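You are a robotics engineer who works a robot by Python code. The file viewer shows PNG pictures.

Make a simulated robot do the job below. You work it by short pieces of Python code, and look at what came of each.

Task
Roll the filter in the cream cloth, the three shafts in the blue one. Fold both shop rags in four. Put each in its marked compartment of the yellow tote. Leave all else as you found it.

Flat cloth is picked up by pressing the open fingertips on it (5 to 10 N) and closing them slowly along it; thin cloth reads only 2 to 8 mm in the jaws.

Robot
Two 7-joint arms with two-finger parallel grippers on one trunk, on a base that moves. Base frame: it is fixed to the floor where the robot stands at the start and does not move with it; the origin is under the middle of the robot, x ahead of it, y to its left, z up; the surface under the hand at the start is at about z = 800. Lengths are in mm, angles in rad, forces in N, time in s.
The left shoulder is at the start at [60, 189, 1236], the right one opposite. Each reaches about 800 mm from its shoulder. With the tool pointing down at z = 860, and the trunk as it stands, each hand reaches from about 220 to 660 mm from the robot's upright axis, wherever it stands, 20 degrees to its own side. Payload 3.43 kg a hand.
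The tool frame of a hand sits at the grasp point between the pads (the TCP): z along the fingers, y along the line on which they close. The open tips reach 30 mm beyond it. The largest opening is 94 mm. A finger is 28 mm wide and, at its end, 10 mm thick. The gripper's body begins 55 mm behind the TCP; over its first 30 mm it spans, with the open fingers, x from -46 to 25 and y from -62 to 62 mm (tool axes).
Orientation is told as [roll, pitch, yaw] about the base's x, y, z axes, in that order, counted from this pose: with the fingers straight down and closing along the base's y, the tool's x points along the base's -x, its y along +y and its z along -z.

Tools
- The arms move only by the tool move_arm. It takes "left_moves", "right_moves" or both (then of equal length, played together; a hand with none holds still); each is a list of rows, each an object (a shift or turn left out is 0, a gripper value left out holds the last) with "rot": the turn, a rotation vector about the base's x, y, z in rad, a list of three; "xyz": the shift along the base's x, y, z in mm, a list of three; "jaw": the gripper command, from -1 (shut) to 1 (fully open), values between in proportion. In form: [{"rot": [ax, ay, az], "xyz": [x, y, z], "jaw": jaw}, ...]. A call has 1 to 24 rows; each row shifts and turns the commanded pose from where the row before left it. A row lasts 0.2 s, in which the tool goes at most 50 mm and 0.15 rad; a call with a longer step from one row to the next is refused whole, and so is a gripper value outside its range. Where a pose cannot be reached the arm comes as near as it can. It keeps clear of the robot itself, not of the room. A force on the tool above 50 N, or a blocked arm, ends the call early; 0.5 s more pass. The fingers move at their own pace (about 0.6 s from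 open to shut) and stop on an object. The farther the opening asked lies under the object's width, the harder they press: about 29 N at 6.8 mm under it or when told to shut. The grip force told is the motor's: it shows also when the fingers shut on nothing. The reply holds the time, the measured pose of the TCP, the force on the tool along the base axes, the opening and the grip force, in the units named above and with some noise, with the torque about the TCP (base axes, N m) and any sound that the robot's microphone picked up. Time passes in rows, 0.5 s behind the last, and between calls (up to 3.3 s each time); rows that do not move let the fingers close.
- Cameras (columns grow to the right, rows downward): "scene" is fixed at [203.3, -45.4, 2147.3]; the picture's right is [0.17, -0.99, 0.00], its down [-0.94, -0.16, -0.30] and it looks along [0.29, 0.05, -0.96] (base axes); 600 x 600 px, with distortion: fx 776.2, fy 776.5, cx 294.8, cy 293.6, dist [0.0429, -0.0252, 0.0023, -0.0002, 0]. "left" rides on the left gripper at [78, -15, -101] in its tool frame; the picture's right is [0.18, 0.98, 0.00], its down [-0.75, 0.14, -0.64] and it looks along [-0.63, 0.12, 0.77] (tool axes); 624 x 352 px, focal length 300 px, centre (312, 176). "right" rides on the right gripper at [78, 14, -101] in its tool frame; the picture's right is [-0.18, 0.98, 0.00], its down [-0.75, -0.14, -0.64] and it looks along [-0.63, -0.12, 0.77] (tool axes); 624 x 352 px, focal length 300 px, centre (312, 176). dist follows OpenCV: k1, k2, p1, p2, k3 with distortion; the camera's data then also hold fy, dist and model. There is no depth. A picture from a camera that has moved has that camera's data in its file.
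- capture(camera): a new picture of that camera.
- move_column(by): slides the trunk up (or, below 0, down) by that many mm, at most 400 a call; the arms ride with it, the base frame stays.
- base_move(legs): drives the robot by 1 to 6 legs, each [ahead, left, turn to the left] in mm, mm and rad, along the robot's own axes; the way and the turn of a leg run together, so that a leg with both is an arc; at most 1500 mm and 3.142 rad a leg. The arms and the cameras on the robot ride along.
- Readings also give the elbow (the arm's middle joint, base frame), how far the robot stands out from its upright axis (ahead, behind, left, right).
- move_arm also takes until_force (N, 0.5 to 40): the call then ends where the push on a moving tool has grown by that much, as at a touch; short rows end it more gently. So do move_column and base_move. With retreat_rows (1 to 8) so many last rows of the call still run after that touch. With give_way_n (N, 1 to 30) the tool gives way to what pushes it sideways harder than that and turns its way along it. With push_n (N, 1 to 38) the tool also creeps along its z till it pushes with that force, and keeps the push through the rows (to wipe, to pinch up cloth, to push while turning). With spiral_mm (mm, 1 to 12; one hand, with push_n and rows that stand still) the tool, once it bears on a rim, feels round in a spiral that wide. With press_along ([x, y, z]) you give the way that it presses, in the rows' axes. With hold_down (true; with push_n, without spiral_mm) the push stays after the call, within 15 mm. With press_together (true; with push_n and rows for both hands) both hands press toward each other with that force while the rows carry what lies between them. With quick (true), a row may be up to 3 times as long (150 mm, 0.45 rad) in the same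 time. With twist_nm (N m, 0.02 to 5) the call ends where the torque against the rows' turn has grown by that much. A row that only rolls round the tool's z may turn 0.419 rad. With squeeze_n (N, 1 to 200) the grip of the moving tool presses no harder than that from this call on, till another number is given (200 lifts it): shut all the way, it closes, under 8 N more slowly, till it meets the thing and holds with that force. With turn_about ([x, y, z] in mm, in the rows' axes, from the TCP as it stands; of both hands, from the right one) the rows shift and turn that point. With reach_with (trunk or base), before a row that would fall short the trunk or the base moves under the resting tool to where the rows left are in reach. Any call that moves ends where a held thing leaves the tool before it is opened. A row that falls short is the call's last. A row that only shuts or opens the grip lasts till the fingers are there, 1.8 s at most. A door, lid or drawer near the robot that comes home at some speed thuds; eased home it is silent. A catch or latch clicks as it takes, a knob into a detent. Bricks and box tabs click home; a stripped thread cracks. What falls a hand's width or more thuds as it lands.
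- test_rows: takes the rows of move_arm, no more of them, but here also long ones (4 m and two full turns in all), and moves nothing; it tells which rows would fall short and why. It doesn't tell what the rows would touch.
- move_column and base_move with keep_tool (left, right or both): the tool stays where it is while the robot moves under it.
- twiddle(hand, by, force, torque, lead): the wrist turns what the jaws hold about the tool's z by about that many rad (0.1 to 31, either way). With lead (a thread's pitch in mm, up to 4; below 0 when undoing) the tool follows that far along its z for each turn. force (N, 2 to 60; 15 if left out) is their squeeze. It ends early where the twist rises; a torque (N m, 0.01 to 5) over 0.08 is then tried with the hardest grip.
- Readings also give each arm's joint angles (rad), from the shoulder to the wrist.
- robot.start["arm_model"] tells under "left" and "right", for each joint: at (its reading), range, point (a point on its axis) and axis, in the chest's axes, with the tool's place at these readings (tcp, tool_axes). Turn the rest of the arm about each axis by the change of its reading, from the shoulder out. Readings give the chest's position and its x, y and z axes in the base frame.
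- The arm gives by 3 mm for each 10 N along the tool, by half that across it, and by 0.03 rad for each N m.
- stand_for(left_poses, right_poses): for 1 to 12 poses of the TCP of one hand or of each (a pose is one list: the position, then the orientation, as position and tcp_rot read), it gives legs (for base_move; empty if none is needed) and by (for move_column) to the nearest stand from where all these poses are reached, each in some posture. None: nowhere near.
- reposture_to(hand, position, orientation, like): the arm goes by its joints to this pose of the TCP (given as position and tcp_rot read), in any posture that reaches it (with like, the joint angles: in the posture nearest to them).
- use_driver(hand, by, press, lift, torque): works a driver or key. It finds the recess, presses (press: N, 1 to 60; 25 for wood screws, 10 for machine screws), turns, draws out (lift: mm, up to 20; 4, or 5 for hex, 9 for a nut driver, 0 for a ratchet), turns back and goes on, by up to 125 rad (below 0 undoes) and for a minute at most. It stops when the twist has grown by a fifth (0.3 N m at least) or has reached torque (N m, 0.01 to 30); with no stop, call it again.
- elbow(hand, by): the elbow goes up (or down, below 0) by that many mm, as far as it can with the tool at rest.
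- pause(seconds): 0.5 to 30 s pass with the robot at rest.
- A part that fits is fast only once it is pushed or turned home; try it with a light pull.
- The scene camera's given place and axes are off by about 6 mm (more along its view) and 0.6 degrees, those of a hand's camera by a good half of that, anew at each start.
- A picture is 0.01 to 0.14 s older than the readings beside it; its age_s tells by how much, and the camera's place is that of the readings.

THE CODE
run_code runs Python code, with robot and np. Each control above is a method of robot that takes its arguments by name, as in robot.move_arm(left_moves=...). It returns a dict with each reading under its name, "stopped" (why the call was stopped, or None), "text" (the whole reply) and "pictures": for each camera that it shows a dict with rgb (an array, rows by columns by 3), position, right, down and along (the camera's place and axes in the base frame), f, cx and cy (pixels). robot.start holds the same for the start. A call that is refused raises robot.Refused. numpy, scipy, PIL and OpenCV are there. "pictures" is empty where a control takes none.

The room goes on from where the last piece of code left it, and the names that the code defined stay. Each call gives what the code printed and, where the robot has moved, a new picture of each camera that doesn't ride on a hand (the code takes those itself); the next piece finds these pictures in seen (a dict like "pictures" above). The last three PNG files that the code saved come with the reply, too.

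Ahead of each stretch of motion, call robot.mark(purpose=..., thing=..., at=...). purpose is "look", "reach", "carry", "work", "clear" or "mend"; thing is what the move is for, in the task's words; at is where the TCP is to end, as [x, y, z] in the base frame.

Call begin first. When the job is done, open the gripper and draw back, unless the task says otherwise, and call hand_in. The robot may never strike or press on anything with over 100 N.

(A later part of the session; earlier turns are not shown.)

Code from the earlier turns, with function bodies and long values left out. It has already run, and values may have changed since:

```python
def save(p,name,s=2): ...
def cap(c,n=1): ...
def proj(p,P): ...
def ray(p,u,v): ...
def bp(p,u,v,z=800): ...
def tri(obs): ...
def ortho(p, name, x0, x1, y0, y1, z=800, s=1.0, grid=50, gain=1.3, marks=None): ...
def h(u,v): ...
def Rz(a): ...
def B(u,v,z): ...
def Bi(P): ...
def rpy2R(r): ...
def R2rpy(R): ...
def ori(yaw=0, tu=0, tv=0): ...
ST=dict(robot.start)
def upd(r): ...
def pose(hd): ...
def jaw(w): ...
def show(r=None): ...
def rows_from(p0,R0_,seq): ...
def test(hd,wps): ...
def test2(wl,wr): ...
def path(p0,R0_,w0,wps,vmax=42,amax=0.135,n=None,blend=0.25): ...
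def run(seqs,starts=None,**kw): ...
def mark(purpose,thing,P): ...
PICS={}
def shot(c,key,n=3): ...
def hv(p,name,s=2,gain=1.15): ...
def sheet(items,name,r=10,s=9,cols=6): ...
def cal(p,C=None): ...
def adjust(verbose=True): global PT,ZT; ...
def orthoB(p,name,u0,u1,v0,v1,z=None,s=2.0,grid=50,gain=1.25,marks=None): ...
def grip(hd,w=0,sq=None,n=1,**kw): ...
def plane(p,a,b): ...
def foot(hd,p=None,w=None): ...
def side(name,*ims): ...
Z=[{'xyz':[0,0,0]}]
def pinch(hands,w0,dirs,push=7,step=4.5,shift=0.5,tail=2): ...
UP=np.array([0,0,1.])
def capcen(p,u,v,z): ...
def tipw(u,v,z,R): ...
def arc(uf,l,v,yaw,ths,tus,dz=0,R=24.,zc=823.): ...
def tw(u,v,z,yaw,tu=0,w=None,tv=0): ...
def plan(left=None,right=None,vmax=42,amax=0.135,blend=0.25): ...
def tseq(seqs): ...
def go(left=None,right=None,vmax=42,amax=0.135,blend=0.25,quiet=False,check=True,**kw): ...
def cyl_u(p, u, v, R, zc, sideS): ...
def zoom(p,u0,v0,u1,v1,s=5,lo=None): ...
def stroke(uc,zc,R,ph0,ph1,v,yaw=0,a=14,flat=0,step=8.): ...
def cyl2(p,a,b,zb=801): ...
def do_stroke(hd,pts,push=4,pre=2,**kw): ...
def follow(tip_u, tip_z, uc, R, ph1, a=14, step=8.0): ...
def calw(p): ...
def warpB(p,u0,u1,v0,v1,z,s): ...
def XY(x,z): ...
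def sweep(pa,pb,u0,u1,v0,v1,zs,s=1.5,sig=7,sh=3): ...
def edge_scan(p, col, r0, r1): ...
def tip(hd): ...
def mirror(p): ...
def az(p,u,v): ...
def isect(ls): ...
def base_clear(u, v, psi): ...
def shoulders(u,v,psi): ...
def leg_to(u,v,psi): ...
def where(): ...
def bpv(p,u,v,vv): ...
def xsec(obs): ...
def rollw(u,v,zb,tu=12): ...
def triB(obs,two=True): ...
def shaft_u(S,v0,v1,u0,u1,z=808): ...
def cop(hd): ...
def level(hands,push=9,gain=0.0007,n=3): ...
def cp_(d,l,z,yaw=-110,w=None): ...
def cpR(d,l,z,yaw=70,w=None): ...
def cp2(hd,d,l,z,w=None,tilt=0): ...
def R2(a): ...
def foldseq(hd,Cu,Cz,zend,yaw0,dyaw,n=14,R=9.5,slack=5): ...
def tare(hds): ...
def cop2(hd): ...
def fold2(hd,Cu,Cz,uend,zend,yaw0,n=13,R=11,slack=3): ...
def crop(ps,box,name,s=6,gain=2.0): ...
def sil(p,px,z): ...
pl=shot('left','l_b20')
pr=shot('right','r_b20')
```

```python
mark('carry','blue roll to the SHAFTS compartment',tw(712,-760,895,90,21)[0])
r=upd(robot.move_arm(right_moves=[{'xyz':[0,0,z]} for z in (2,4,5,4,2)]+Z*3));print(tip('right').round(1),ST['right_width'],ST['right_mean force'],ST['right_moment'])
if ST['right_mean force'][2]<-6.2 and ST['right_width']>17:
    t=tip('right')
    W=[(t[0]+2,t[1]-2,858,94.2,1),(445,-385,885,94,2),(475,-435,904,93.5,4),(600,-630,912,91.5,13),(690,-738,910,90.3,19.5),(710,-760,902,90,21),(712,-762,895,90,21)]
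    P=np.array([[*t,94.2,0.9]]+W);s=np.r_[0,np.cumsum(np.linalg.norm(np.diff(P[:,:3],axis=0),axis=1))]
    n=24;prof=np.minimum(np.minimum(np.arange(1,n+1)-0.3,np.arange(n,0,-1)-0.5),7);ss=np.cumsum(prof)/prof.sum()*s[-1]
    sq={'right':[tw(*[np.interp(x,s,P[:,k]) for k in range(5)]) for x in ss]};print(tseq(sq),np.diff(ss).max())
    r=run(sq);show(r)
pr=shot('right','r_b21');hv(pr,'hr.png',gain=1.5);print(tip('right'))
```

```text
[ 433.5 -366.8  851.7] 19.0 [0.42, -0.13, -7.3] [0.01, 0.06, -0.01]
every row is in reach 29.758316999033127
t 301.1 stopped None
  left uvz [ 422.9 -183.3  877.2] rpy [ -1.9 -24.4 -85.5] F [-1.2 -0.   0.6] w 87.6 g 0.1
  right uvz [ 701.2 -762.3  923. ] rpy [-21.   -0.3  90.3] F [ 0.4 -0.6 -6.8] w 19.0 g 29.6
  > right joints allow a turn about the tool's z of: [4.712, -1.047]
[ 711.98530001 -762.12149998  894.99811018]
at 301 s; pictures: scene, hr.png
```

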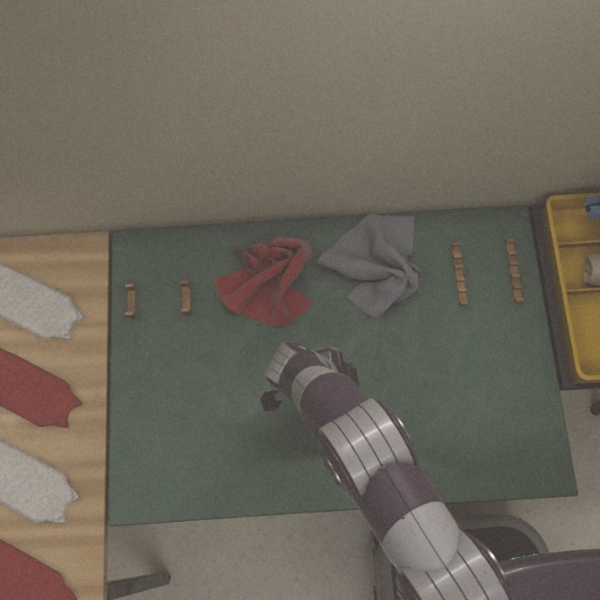

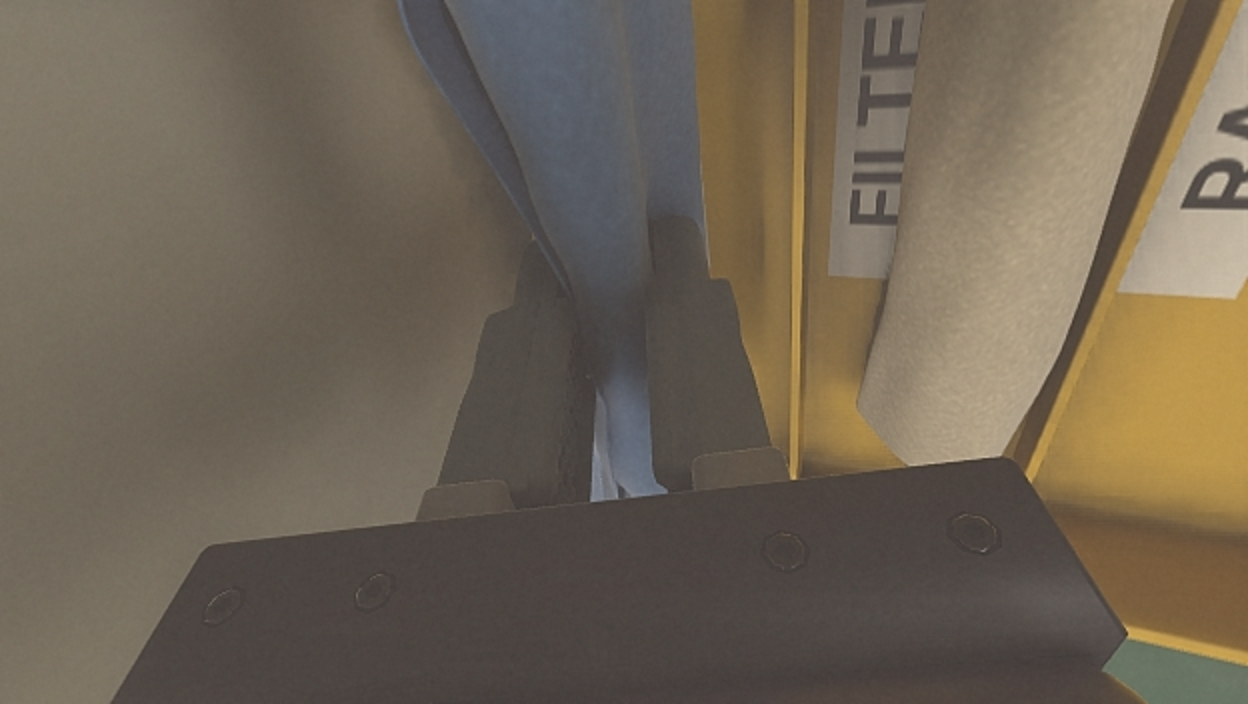

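```python
print('divider',capcen(pr,801,10,824),capcen(pr,795,470,824),' near div',capcen(pr,1235,10,824),capcen(pr,1030,470,824))
print('rim?',capcen(pr,531,238,850))
c=cal(pr);C=Bi(c['position']);print(C)
for px in((920,10),(890,280),(1170,10),(1090,280)):
    print(px,[capcen(pr,*px,z).tolist() for z in(815,828,840)])
print('roll edge',[capcen(pr,700,100,z).tolist() for z in(870,880)],[capcen(pr,400,20,z).tolist() for z in(890,900,910)])
ps=shot('scene','s_b21',6);orthoB(ps,'o_s.png',560,810,-700,-560,z=815,s=4,grid=20)
```

```text
divider [ 680.2 -801.3  824. ] [ 681.1 -610.1  824. ]  near div [ 588.8 -791.9  824. ] [ 593.4 -634.6  824. ]
rim? [ 767.5 -744.6  850. ]
[ 652.92697677 -839.67479497 1007.18254194]
(920, 10) [[651.2, -796.3, 815.0], [651.3, -799.2, 828.0], [651.5, -801.9, 840.0]]
(890, 280) [[650.5, -711.7, 815.0], [650.7, -720.4, 828.0], [650.8, -728.4, 840.0]]
(1170, 10) [[597.7, -790.8, 815.0], [601.5, -794.1, 828.0], [604.9, -797.2, 840.0]]
(1090, 280) [[593.9, -715.6, 815.0], [597.9, -724.0, 828.0], [601.6, -731.8, 840.0]]
roll edge [[695.7, -794.7, 870.0], [692.6, -798.0, 880.0]] [[754.6, -821.8, 890.0], [745.9, -823.3, 900.0], [737.3, -824.9, 910.0]]
at 303 s; pictures: o_s.png
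```

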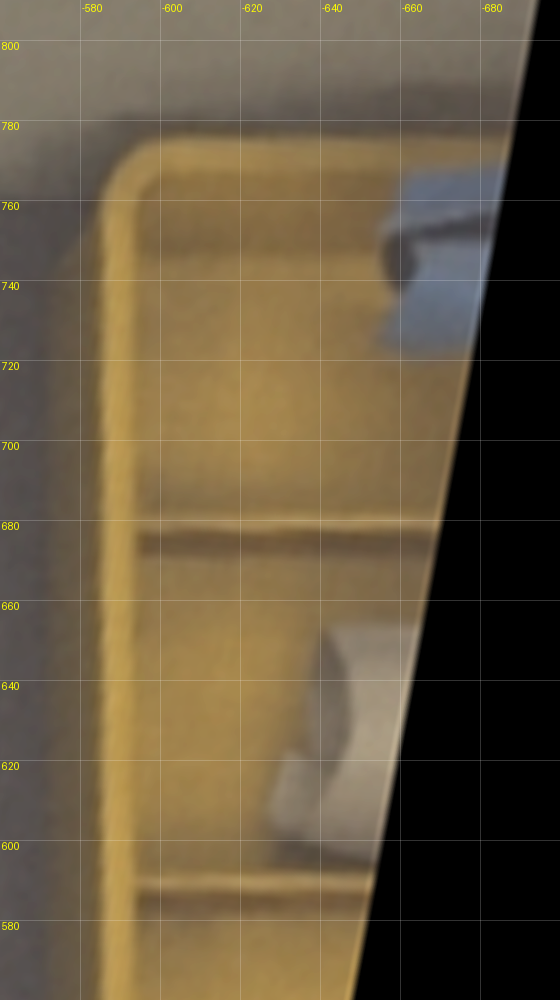

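```python
mark('carry','blue roll into the SHAFTS compartment',tw(718,-763,824,90,21)[0])
zs=[890,881,870,859,849,841,836,833]
r=run({'right':[tw(712+6*min(1,(i+1)/4),-763,z,90,21) for i,z in enumerate(zs)]});print(tip('right').round(1),ST['right_force'],ST['right_width'])
r=upd(robot.move_arm(right_moves=[{'xyz':[0,0,-2.25]}]*4+Z*2,until_force=10));show(r);print(tip('right').round(1))
pr=shot('right','r_b22');hv(pr,'hr.png',gain=1.6)
```

```text
[ 718.  -763.2  834.4] [0.6, -0.4, -3.7] 19.0
t 306.1 stopped None
  left uvz [ 422.5 -183.   877.2] rpy [ -1.9 -24.4 -85.5] F [-1.2 -0.   0.8] w 87.6 g 0.0
  right uvz [ 707.2 -763.3  854.8] rpy [-21.2   0.   89.9] F [-0.8 -0.1  0.2] w 19.0 g 29.3
  > right joints allow a turn about the tool's z of: [4.712, -1.222]
[ 718.  -763.3  826.8]
at 307 s; pictures: scene, hr.png
```

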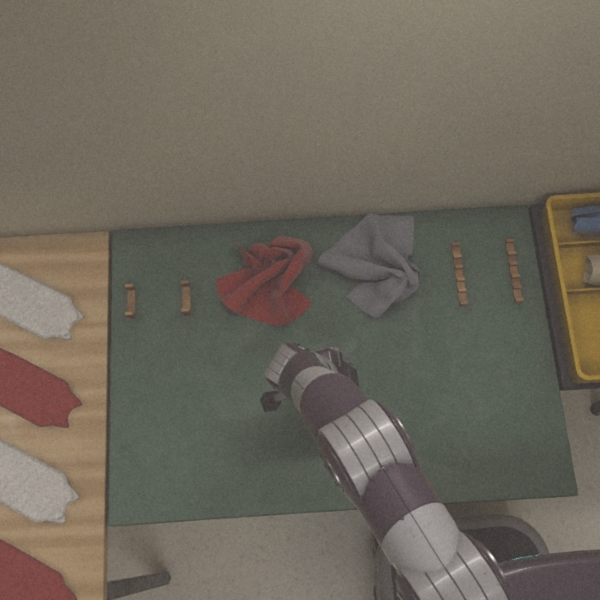

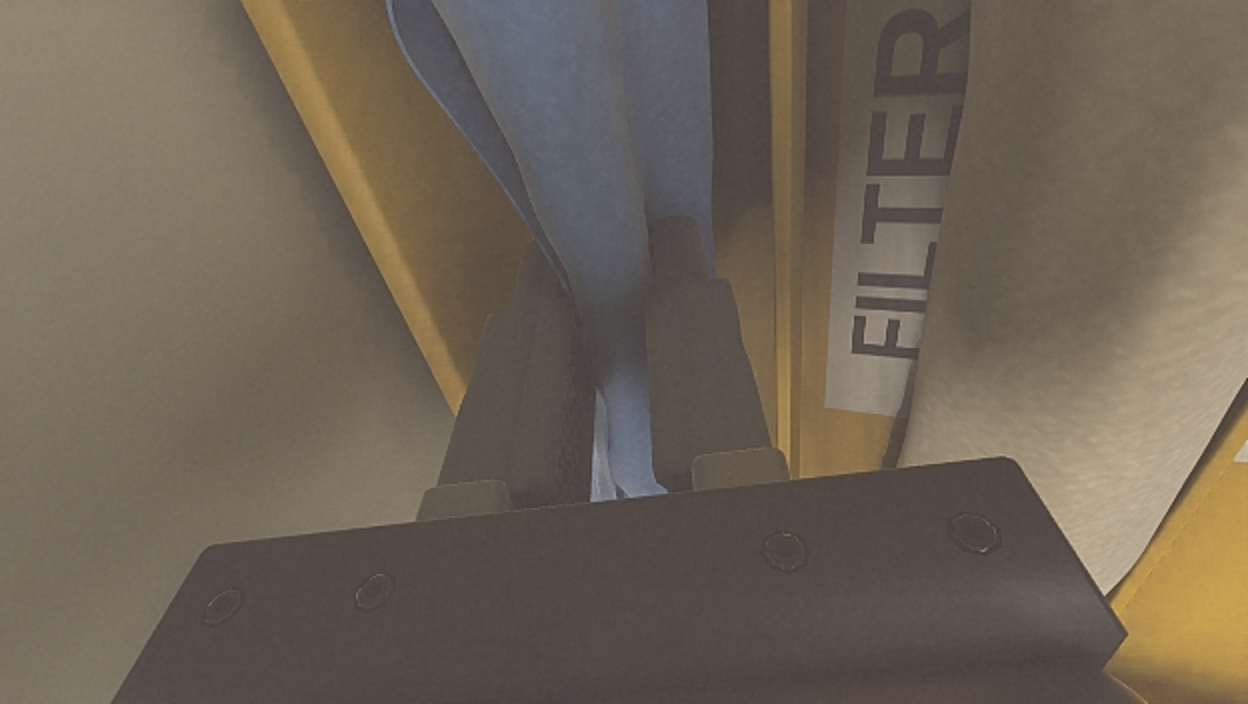

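```python
t=tip('right');ca,sa=np.cos(np.radians(21)),np.sin(np.radians(21))
sq=[]
for w,dz,du in((23,0,0),(27,0,0),(32,1,0),(35,4,0),(36,10,1),(36,19,3),(36,30,4),(38,43,3),(46,57,-4),(60,68,-16),(76,73,-28),(80,74,-32)):
    s=(min(w,36)-19)/2
    sq.append(tw(t[0]+s*ca+du,t[1],t[2]+s*sa+dz,90,21,w))
print(tseq({'right':sq}))
mark('clear','blue roll in the tote',sq[-1][0])
r=run({'right':sq});show(r)
pr=shot('right','r_b23',6);hv(pr,'hr.png',gain=1.6);print(tip('right'))
ps=shot('scene','s_b23',6);orthoB(ps,'o_s.png',560,810,-700,-560,z=815,s=4,grid=20)
```

```text
every row is in reach
t 313.4 stopped None
  left uvz [ 422.5 -183.   877.3] rpy [ -1.9 -24.4 -85.5] F [-1.2 -0.1  0.6] w 87.6 g 0.0
  right uvz [ 683.  -763.6  928.9] rpy [-20.9   0.1  90.1] F [0.3 0.  0.6] w 80.3 g 0.1
  > right joints allow a turn about the tool's z of: [4.712, -1.047]
[ 693.72805348 -763.64119297  900.87634321]
at 313 s; pictures: scene, hr.png, o_s.png
```

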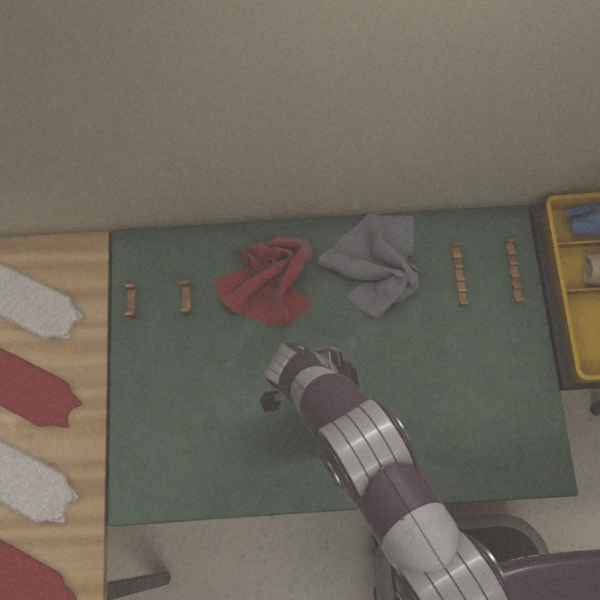

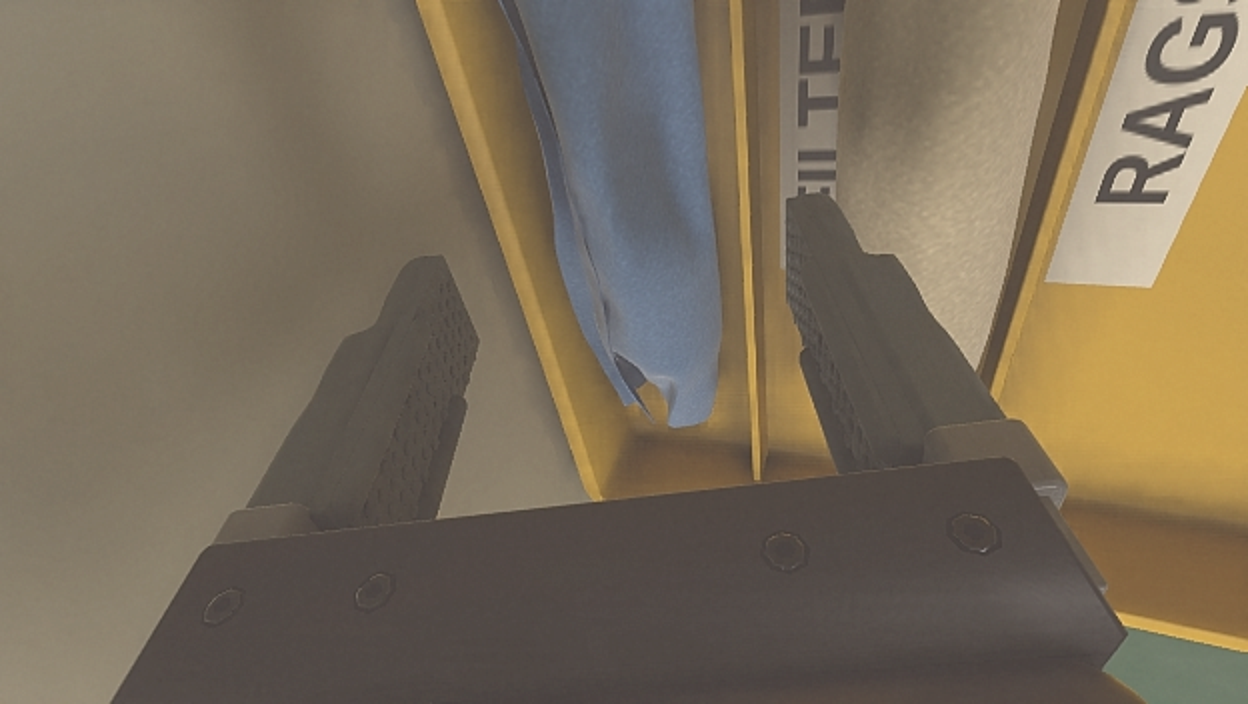

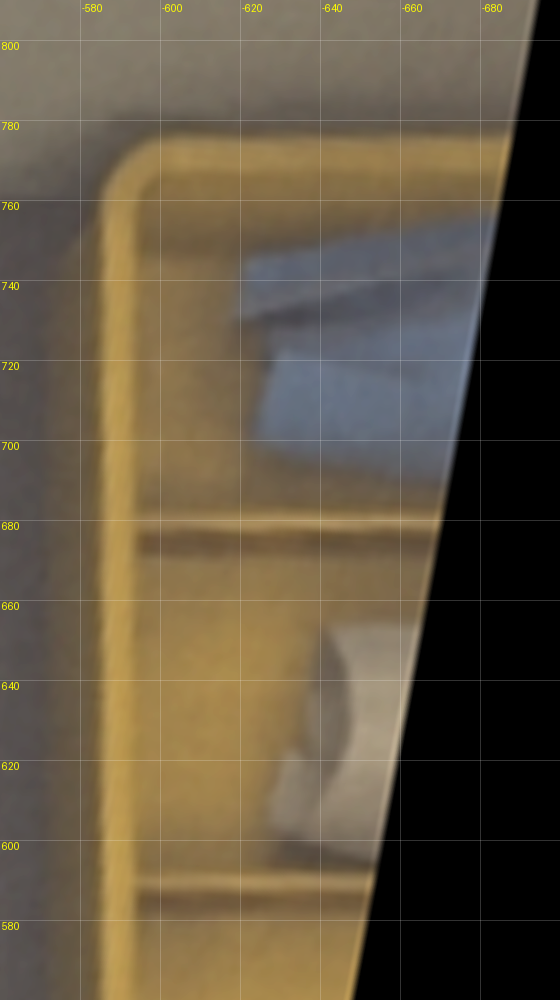

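```python
crop([pr],(230,0,400,230),'cr.png',5,2.0)
orthoB(pr,'o_r.png',660,790,-830,-590,z=820,s=5,grid=10,gain=1.8)
```

```text
at 313 s; pictures: cr.png, o_r.png
```

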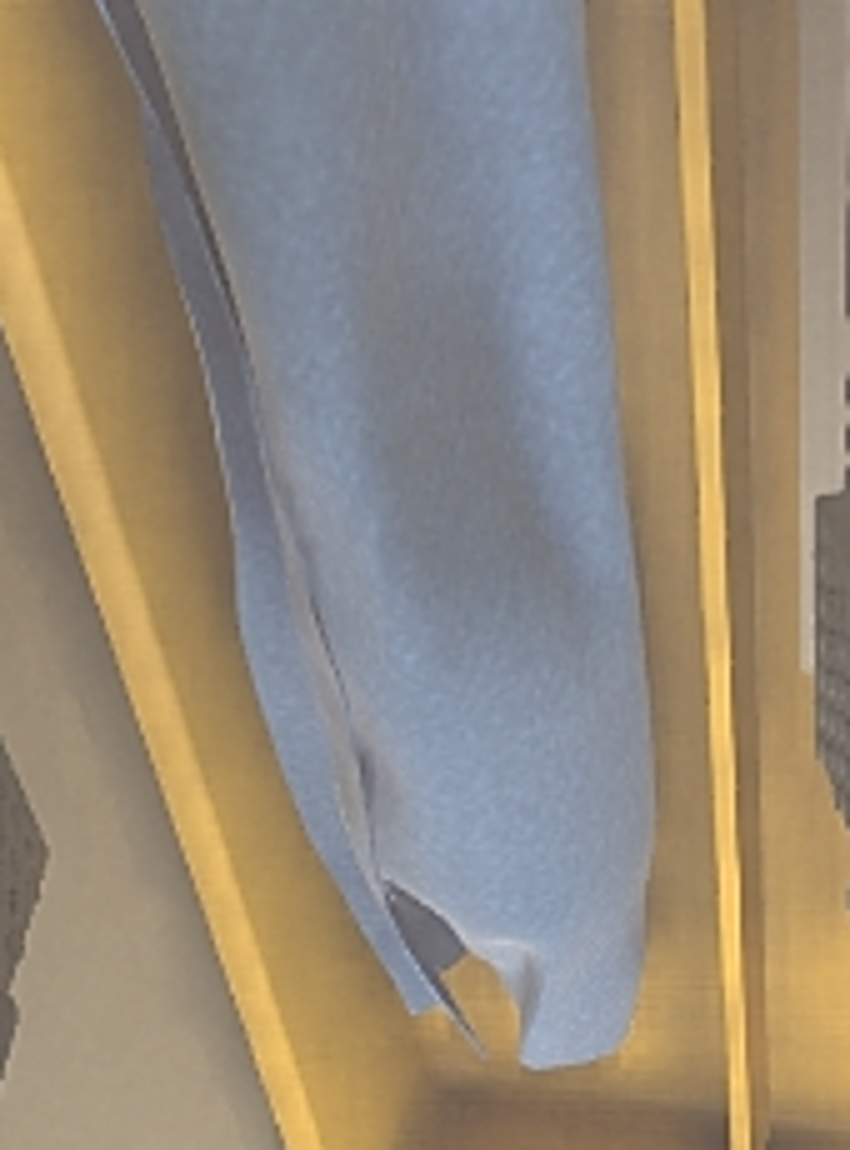

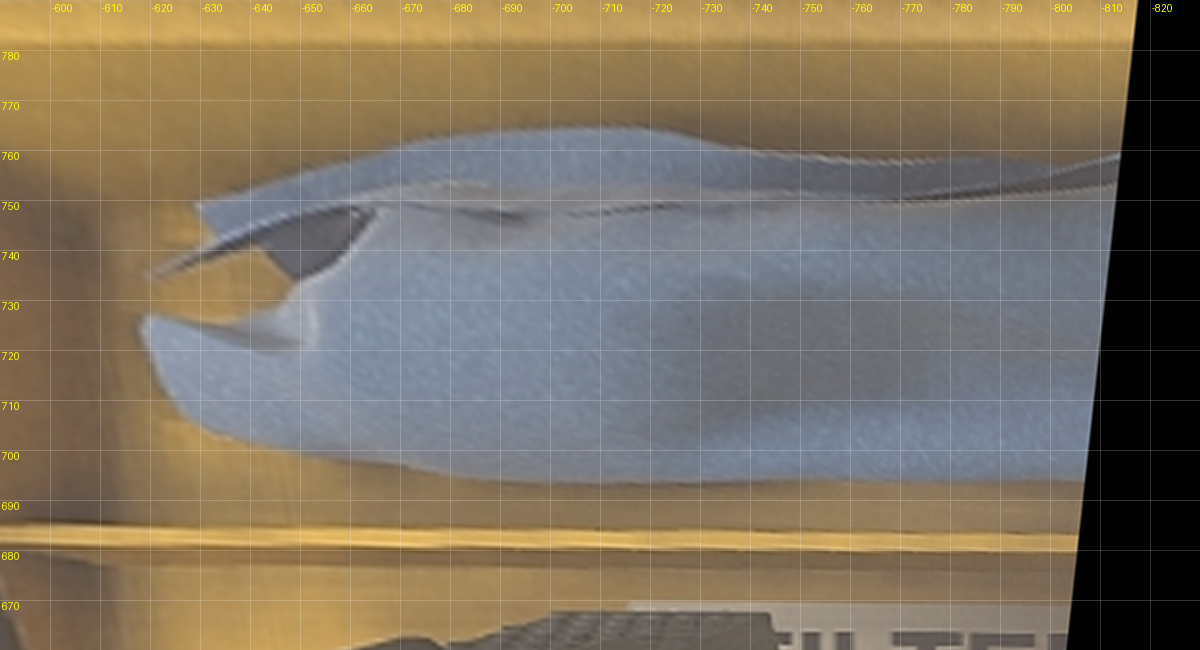

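```python
ps=shot('scene','s_r0',12)
orthoB(ps,'o_red.png',545,775,-170,60,z=805,s=5,grid=20,gain=1.6)
orthoB(ps,'o_grey.png',545,785,-370,-135,z=805,s=5,grid=20,gain=1.7)
def sees(P):
    out=[]
    for k,p in PICS.items():
        if p.get('cam') in('left','right'):
            d=B(*P)-p['position'];z=d@p['along']
            if z>30:
                x=312+300*(d@p['right'])/z;y=176+300*(d@p['down'])/z
                if 20<x<604 and 10<y<200: out.append((k,int(x),int(y),int(np.linalg.norm(d))))
    return out
print(sees((660,-60,810)));print(sees((670,-260,810)))
```

```text
[('R0', 545, 192, 582), ('R11', 89, 148, 319), ('L31', 501, 190, 411)]
[('L16', 38, 191, 503), ('L17', 39, 191, 503), ('R18', 55, 104, 340), ('L26', 79, 197, 529), ('L28', 42, 160, 471), ('L29', 43, 159, 471), ('R30', 169, 123, 387), ('l_b15', 569, 193, 351), ('l_b16', 569, 193, 352), ('l_b17', 569, 193, 351), ('l_b18', 569, 193, 351), ('l_b19', 568, 193, 351), ('l_b20', 568, 193, 351)]
at 313 s; pictures: o_red.png, o_grey.png
```

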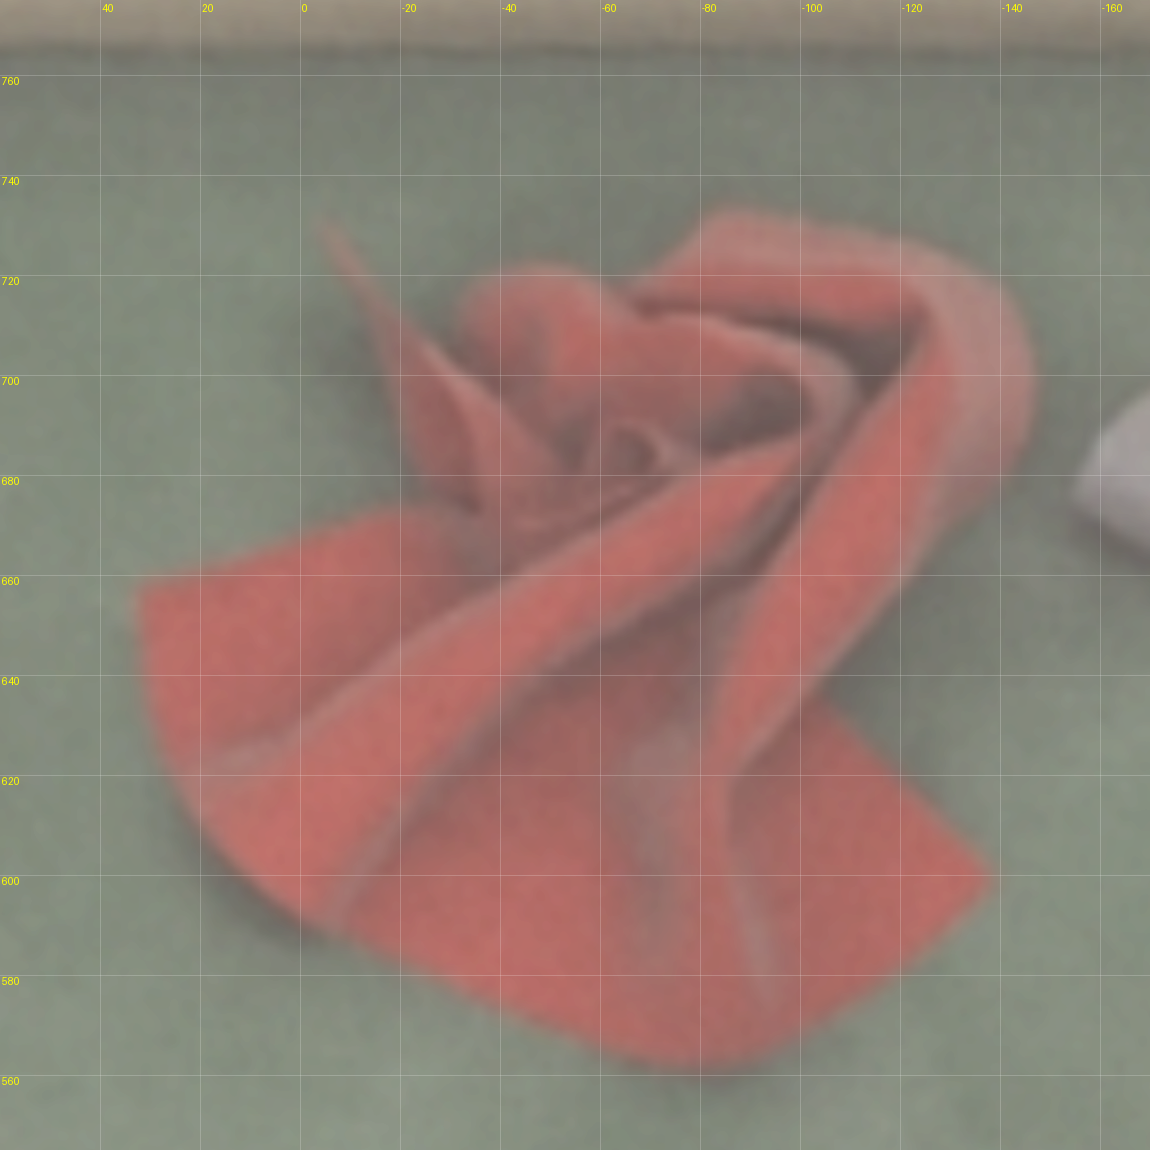

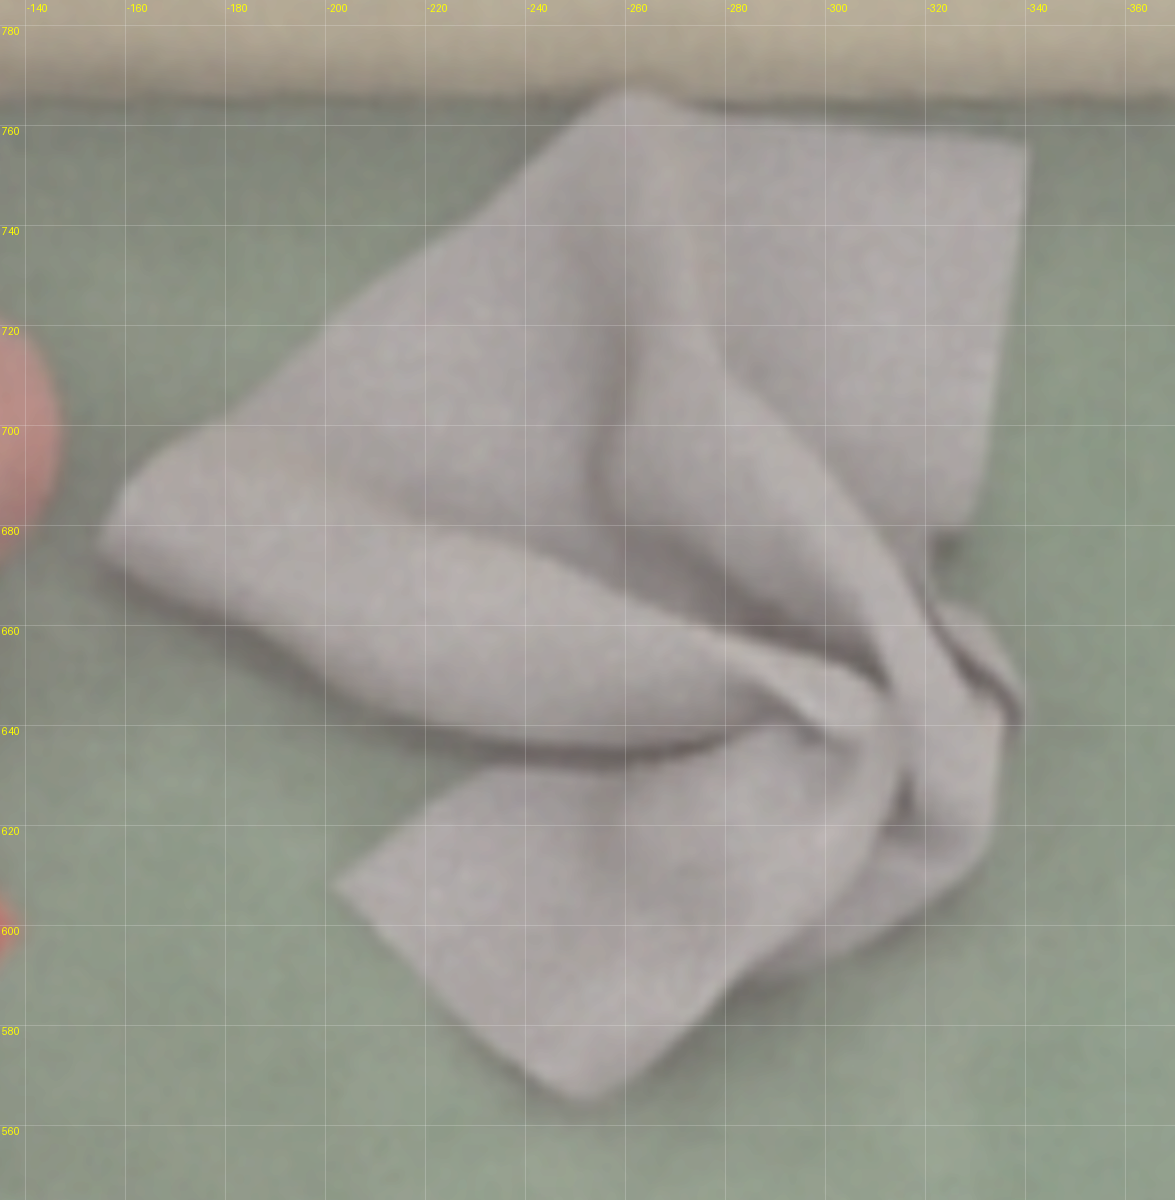

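```python
def shifted(W,du,dv): return [tw(w[0]-du,w[1]-dv,*w[2:]) for w in W]
for ub,vb in((55,-180),(60,-200),(65,-230)):
    du,dv=ub-4.7,vb+468.4
    WL=[(640,75,900,-150,0),(648,5,830,-160,0),(648,5,798,-160,0),(652,-10,798,-160,0),(600,0,900,-125,0),(450,-10,1090,-90,0),(390,-10,1075,-90,0),(540,-10,900,-90,0),(400,-10,805,-90,0)]
    WR=[(615,-112,880,134,0),(615,-112,802,134,0),(626,-102,802,134,0),(575,-158,830,105,0),(560,-200,900,100,0),(460,-230,1090,90,0),(400,-230,1075,90,0),(550,-230,900,90,0),(410,-230,808,90,0)]
    print(ub,vb,'L',tseq(plan(left=shifted(WL,du,dv),vmax=110,amax=0.4))[:260])
    print(ub,vb,'R',tseq(plan(right=shifted(WR,du,dv),vmax=110,amax=0.4))[:260])
print(leg_to(55,-180,1.2))
```

```text
55 -180 L every row is in reach
55 -180 R every row is in reach
60 -200 L every row is in reach
60 -200 R every row is in reach
65 -230 L every row is in reach
65 -230 R right hand would fall short: row 5 (row 5: joint 6 at its end (1 is at the shoulder); short by 31.0 mm and 0.052 rad; another posture of the arm reaches the last pose; with reach_with the robot looks for a place from which the rows are in reach)
([56.25838587760096, 287.3364801692735, 0.0006907354171692415], array([  1.,  -1.,  -4.,  -7.,  -9., -12., -14., -17., -19., -22., -24.,
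       -27., -29., -32., -34., -37., -39., -42., -44., -47., -49.]))
at 313 s; pictures: scene
```

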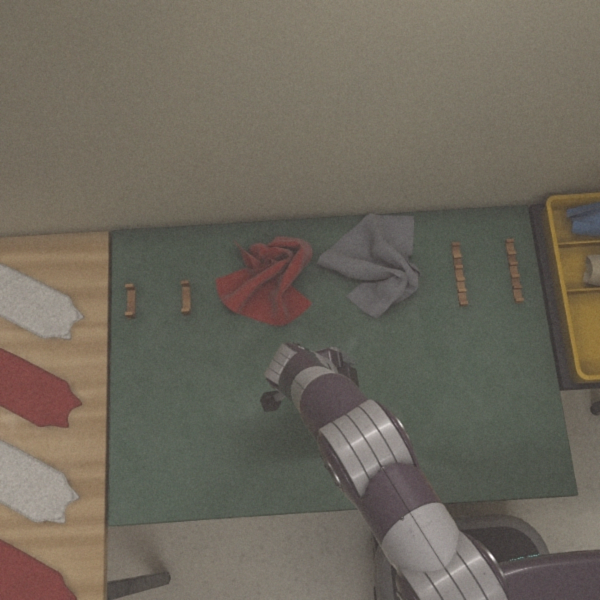

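```python
ub,vb=45,-170;du,dv=ub-4.7,vb+468.4
a=tseq(plan(left=shifted(WL,du,dv),vmax=110,amax=0.4));b=tseq(plan(right=shifted(WR,du,dv),vmax=110,amax=0.4));print(a[:300],b[:300])
if 'every' in a and 'every' in b:
    wl=shifted([(560,95,890,-115,0,60),(632,72,890,-150,0,60)],du,dv)
    wr=[tw(620,-690,915,100,12,60)]+shifted([(606,-135,885,132,0,40)],du,dv)
    mark('reach','corners of the red rag',tw(606,-135,885,132)[0])
    go(left=wl,right=wr,vmax=45)
    leg,_=leg_to(ub,vb,1.2);r=upd(robot.base_move(legs=[leg]));show(r);where()
    pl=shot('left','l_r1');pr=shot('right','r_r1');hv(pl,'hl.png',gain=1.3);hv(pr,'hr.png',gain=1.5);print(tip('left'),tip('right'))
```

```text
every row is in reach right hand would fall short: row 4 (row 4: joint 6 at its end (1 is at the shoulder); short by 4.0 mm and 0.017 rad; another posture of the arm reaches the last pose; with reach_with the robot looks for a place from which the rows are in reach)
at 313 s; pictures: scene
```

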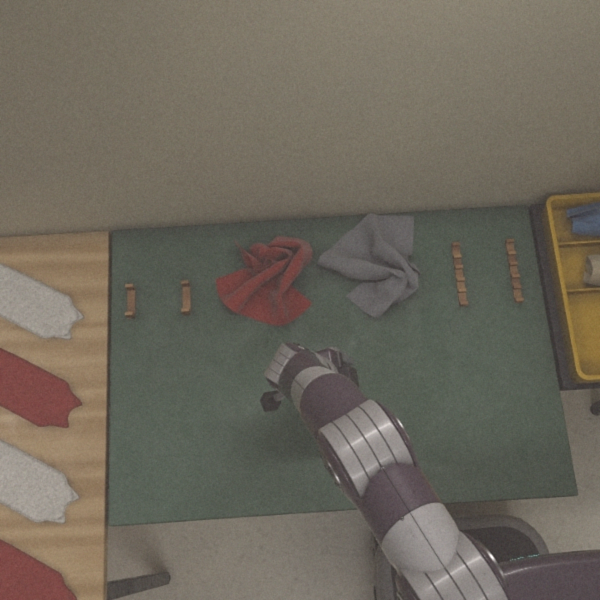

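```python
ub,vb=52,-150;du,dv=ub-4.7,vb+468.4
a=tseq(plan(left=shifted(WL,du,dv),vmax=110,amax=0.4));b=tseq(plan(right=shifted(WR,du,dv),vmax=110,amax=0.4));print(a[:300],b[:300])
if 'every' in a and 'every' in b:
    wl=shifted([(560,105,890,-115,0,60),(632,72,890,-150,0,60)],du,dv)
    wr=[tw(620,-690,915,100,12,60)]+shifted([(606,-135,885,132,0,40)],du,dv)
    mark('reach','corners of the red rag',tw(606,-135,885,132)[0])
    go(left=wl,right=wr,vmax=45)
    leg,_=leg_to(ub,vb,1.2);r=upd(robot.base_move(legs=[leg]));show(r);where()
    pl=shot('left','l_r1');pr=shot('right','r_r1');hv(pl,'hl.png',gain=1.3);hv(pr,'hr.png',gain=1.5);print(tip('left'),tip('right'))
```

```text
every row is in reach every row is in reach
t 316.1 stopped None
  left uvz [ 584.4 -246.1  919.4] rpy [-1.000e-01 -5.000e-01 -1.499e+02] F [-0.4 -0.2 -0.3] w 59.8 g 0.0
  right uvz [ 557.6 -451.9  914.2] rpy [  0.2   0.2 132. ] F [ 0.6 -0.4  0.8] w 41.3 g 0.0
  > left joints allow a turn about the tool's z of: [0.175, -5.585]
  > right joints allow a turn about the tool's z of: [4.887, -1.047]
t 318.6 stopped None
  left uvz [632.8  79.6 919.3] rpy [   0.    -0.4 -149.9] F [-0.5  0.2 -0.3] w 59.8 g 0.0
  right uvz [ 606.  -126.8  914.8] rpy [1.000e-01 2.000e-01 1.319e+02] F [ 0.3 -0.5  0.8] w 41.3 g 0.0
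base uv [  49.  -143.6] psi 1.1 chest z 1166.7
[632.58847569  79.49774699 889.300735  ] [ 606.03465543 -126.94389246  884.800195  ]
at 319 s; pictures: scene, hl.png, hr.png
```

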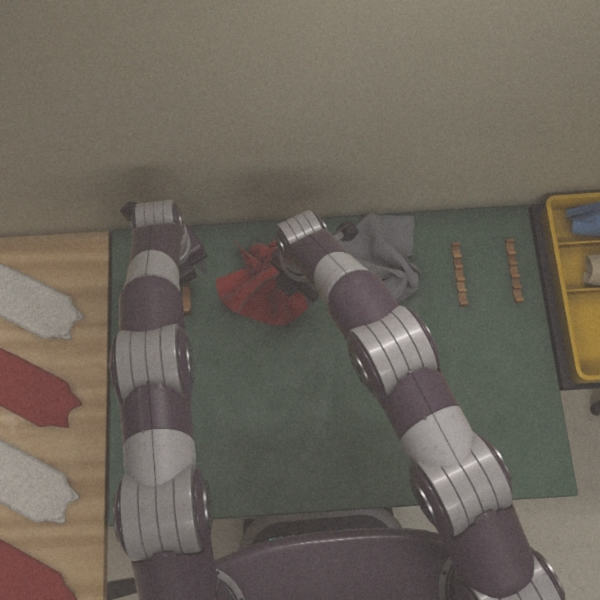

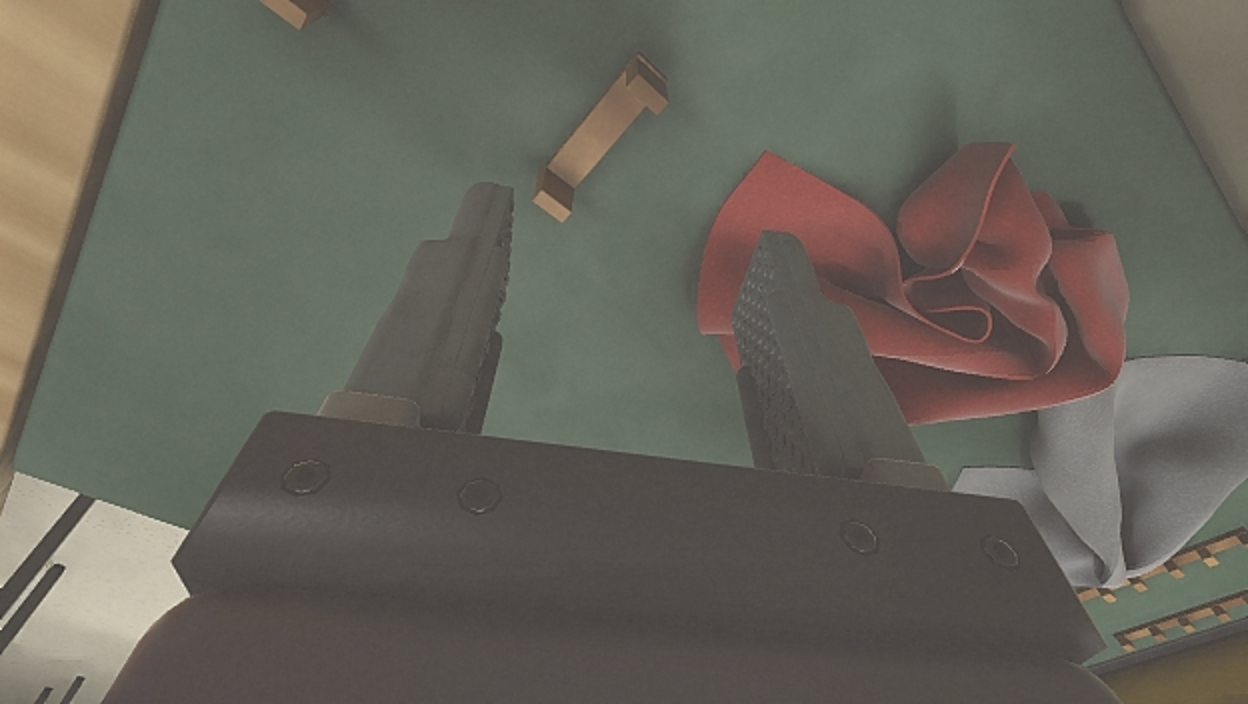

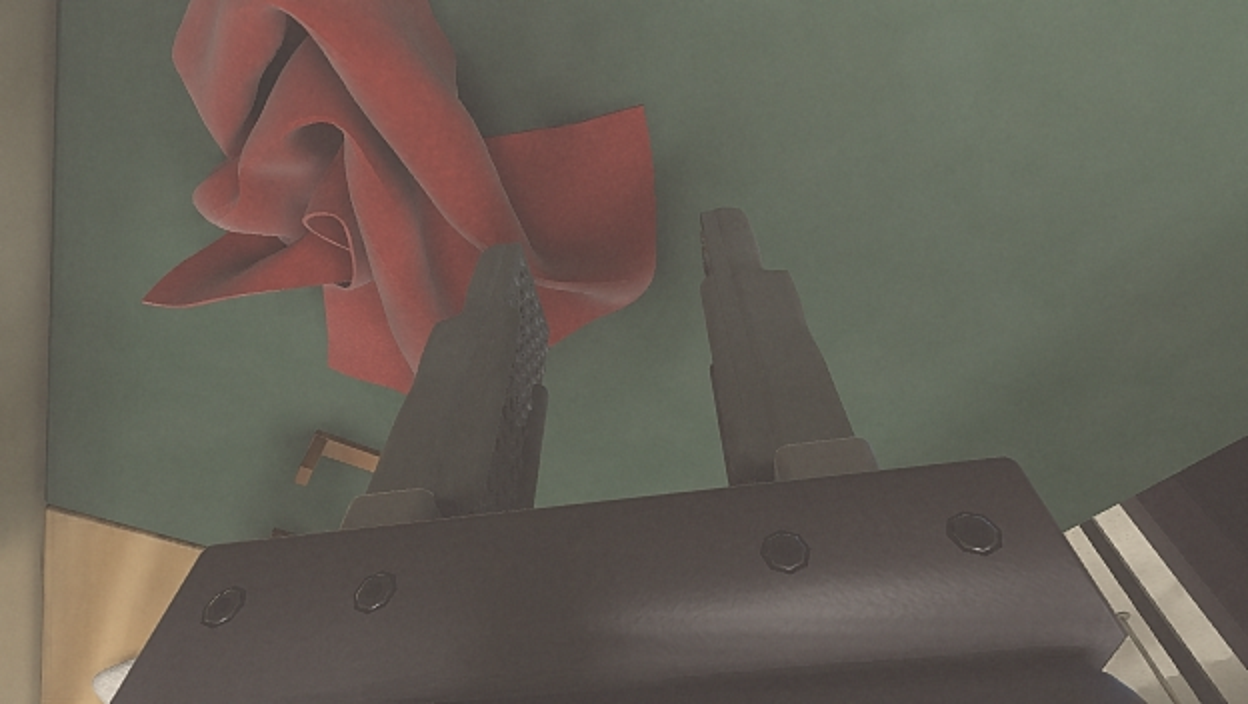

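```python
orthoB(pl,'o_l.png',570,760,-130,110,z=800,s=4.5,grid=10,gain=1.5)
orthoB(pr,'o_r.png',540,720,-180,40,z=804,s=4.5,grid=10,gain=1.7)
print('A',capcen(pl,767,150,800),'A by right',capcen(pr,329,367,804),'B',capcen(pr,644,105,804),capcen(pr,487,138,804),capcen(pr,657,230,804))
print('block',capcen(pl,641,55,815),capcen(pl,560,221,815))
```

```text
A [659.4  35.  800. ] A by right [668.9  26.7 804. ] B [ 609.7 -144.4  804. ] [ 649.8 -106.7  804. ] [ 580.5 -108.5  804. ]
block [655.8  95.2 815. ] [592.6  79.7 815. ]
at 319 s; pictures: o_l.png, o_r.png
```

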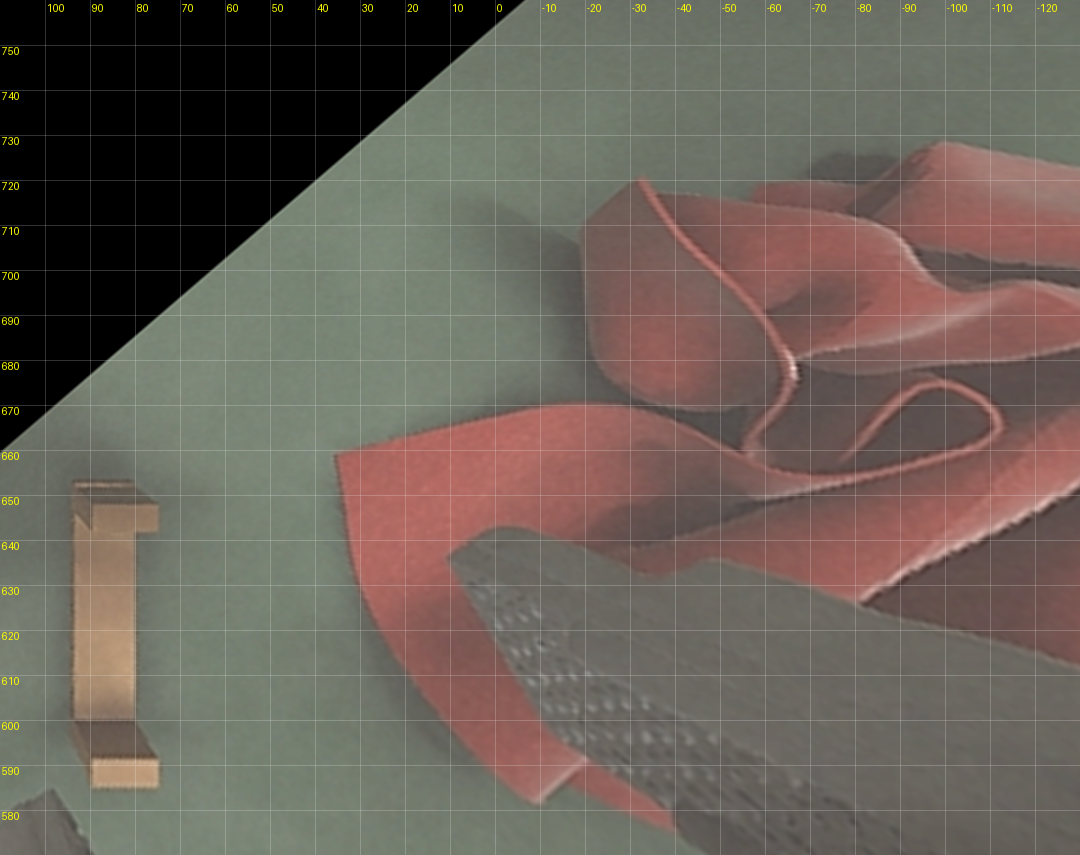

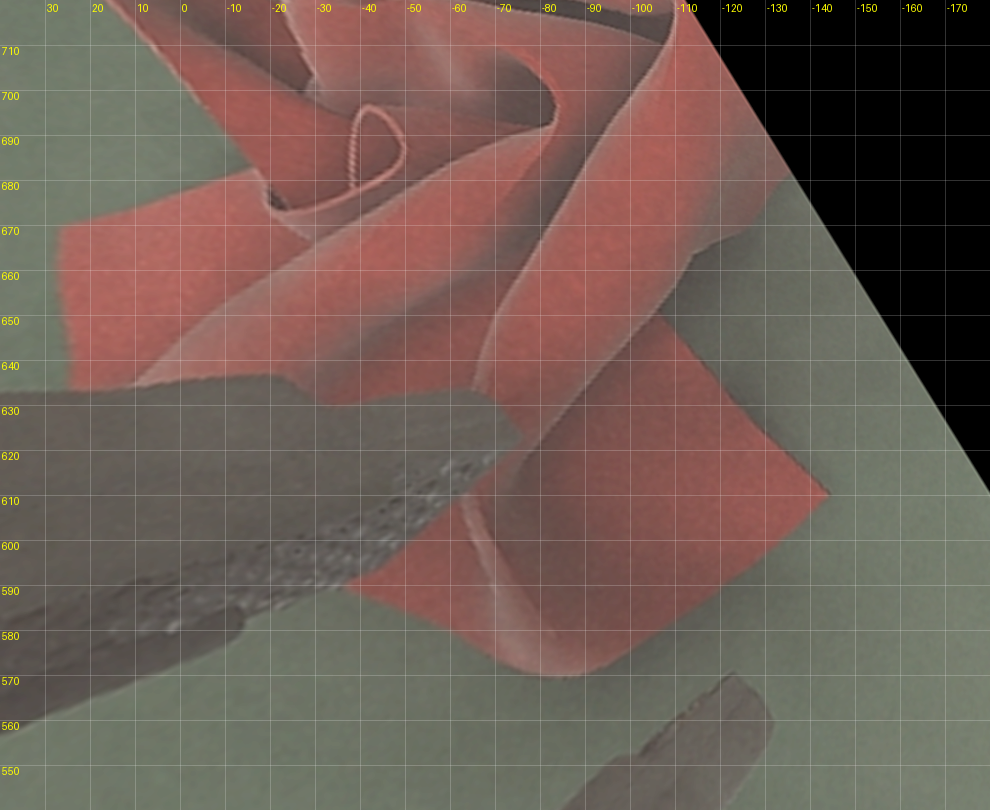

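```python
def press_level(hds,push=8.5,tol=11,it=4):
    upd(robot.move_arm(**{hd+'_moves':Z*4 for hd in hds},push_n=push))
    for k in range(it):
        cs={hd:cop2(hd) for hd in hds};print('  cop',cs,[tip(hd).round(1).tolist() for hd in hds])
        mv={}
        for hd,(x,y,f) in cs.items():
            R=pose(hd)[1]
            if f<0.6*push: mv[hd+'_moves']=Z*3
            elif abs(y)>tol:
                rv=-R[:,0]*np.sign(y)*(0.012 if abs(y)>17 else abs(y)*0.0004)
                mv[hd+'_moves']=[{'rot':[float(a) for a in rv],'xyz':[float(a) for a in -np.cross(rv,R[:,2]*30)]}]+Z*2
        if not mv: return True
        upd(robot.move_arm(**mv,push_n=push))
    print('  cop',{hd:cop2(hd) for hd in hds});return False
def dv2(a): return np.array([np.cos(np.radians(a)),np.sin(np.radians(a))])
Bc=np.array([609.7,-144.4]);ai=42
c=Bc+dv2(ai)*23.5+dv2(ai+90)*11.5;print(c)
wr=[tw(c[0]-5,c[1]-5,845,90+ai,0.7,28,0.3),tw(c[0],c[1],822,90+ai,0.7,28,0.3),tw(c[0],c[1],809,90+ai,0.7,28,0.3)]
mark('reach','right corner of the red rag',wr[-1][0])
go(right=wr,vmax=22);tare(['right'])
pr=shot('right','r_r2');hv(pr,'hr.png',gain=1.6);orthoB(pr,'o_r.png',570,680,-170,-60,z=804,s=6,grid=10,gain=1.7,marks=foot('right'))
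```

```text
[ 619.46890143 -120.12926526]
t 320.0 stopped None
  left uvz [632.6  78.5 919.6] rpy [   0.    -0.4 -149.9] F [-0.4  0.1 -0.4] w 59.8 g 0.0
  right uvz [ 618.8 -121.4  838.9] rpy [-4.000e-01  1.000e-01  1.319e+02] F [0.8 0.  0.9] w 28.3 g 0.1
  > right joints allow a turn about the tool's z of: [4.887, -1.047]
at 320 s; pictures: scene, hr.png, o_r.png
```

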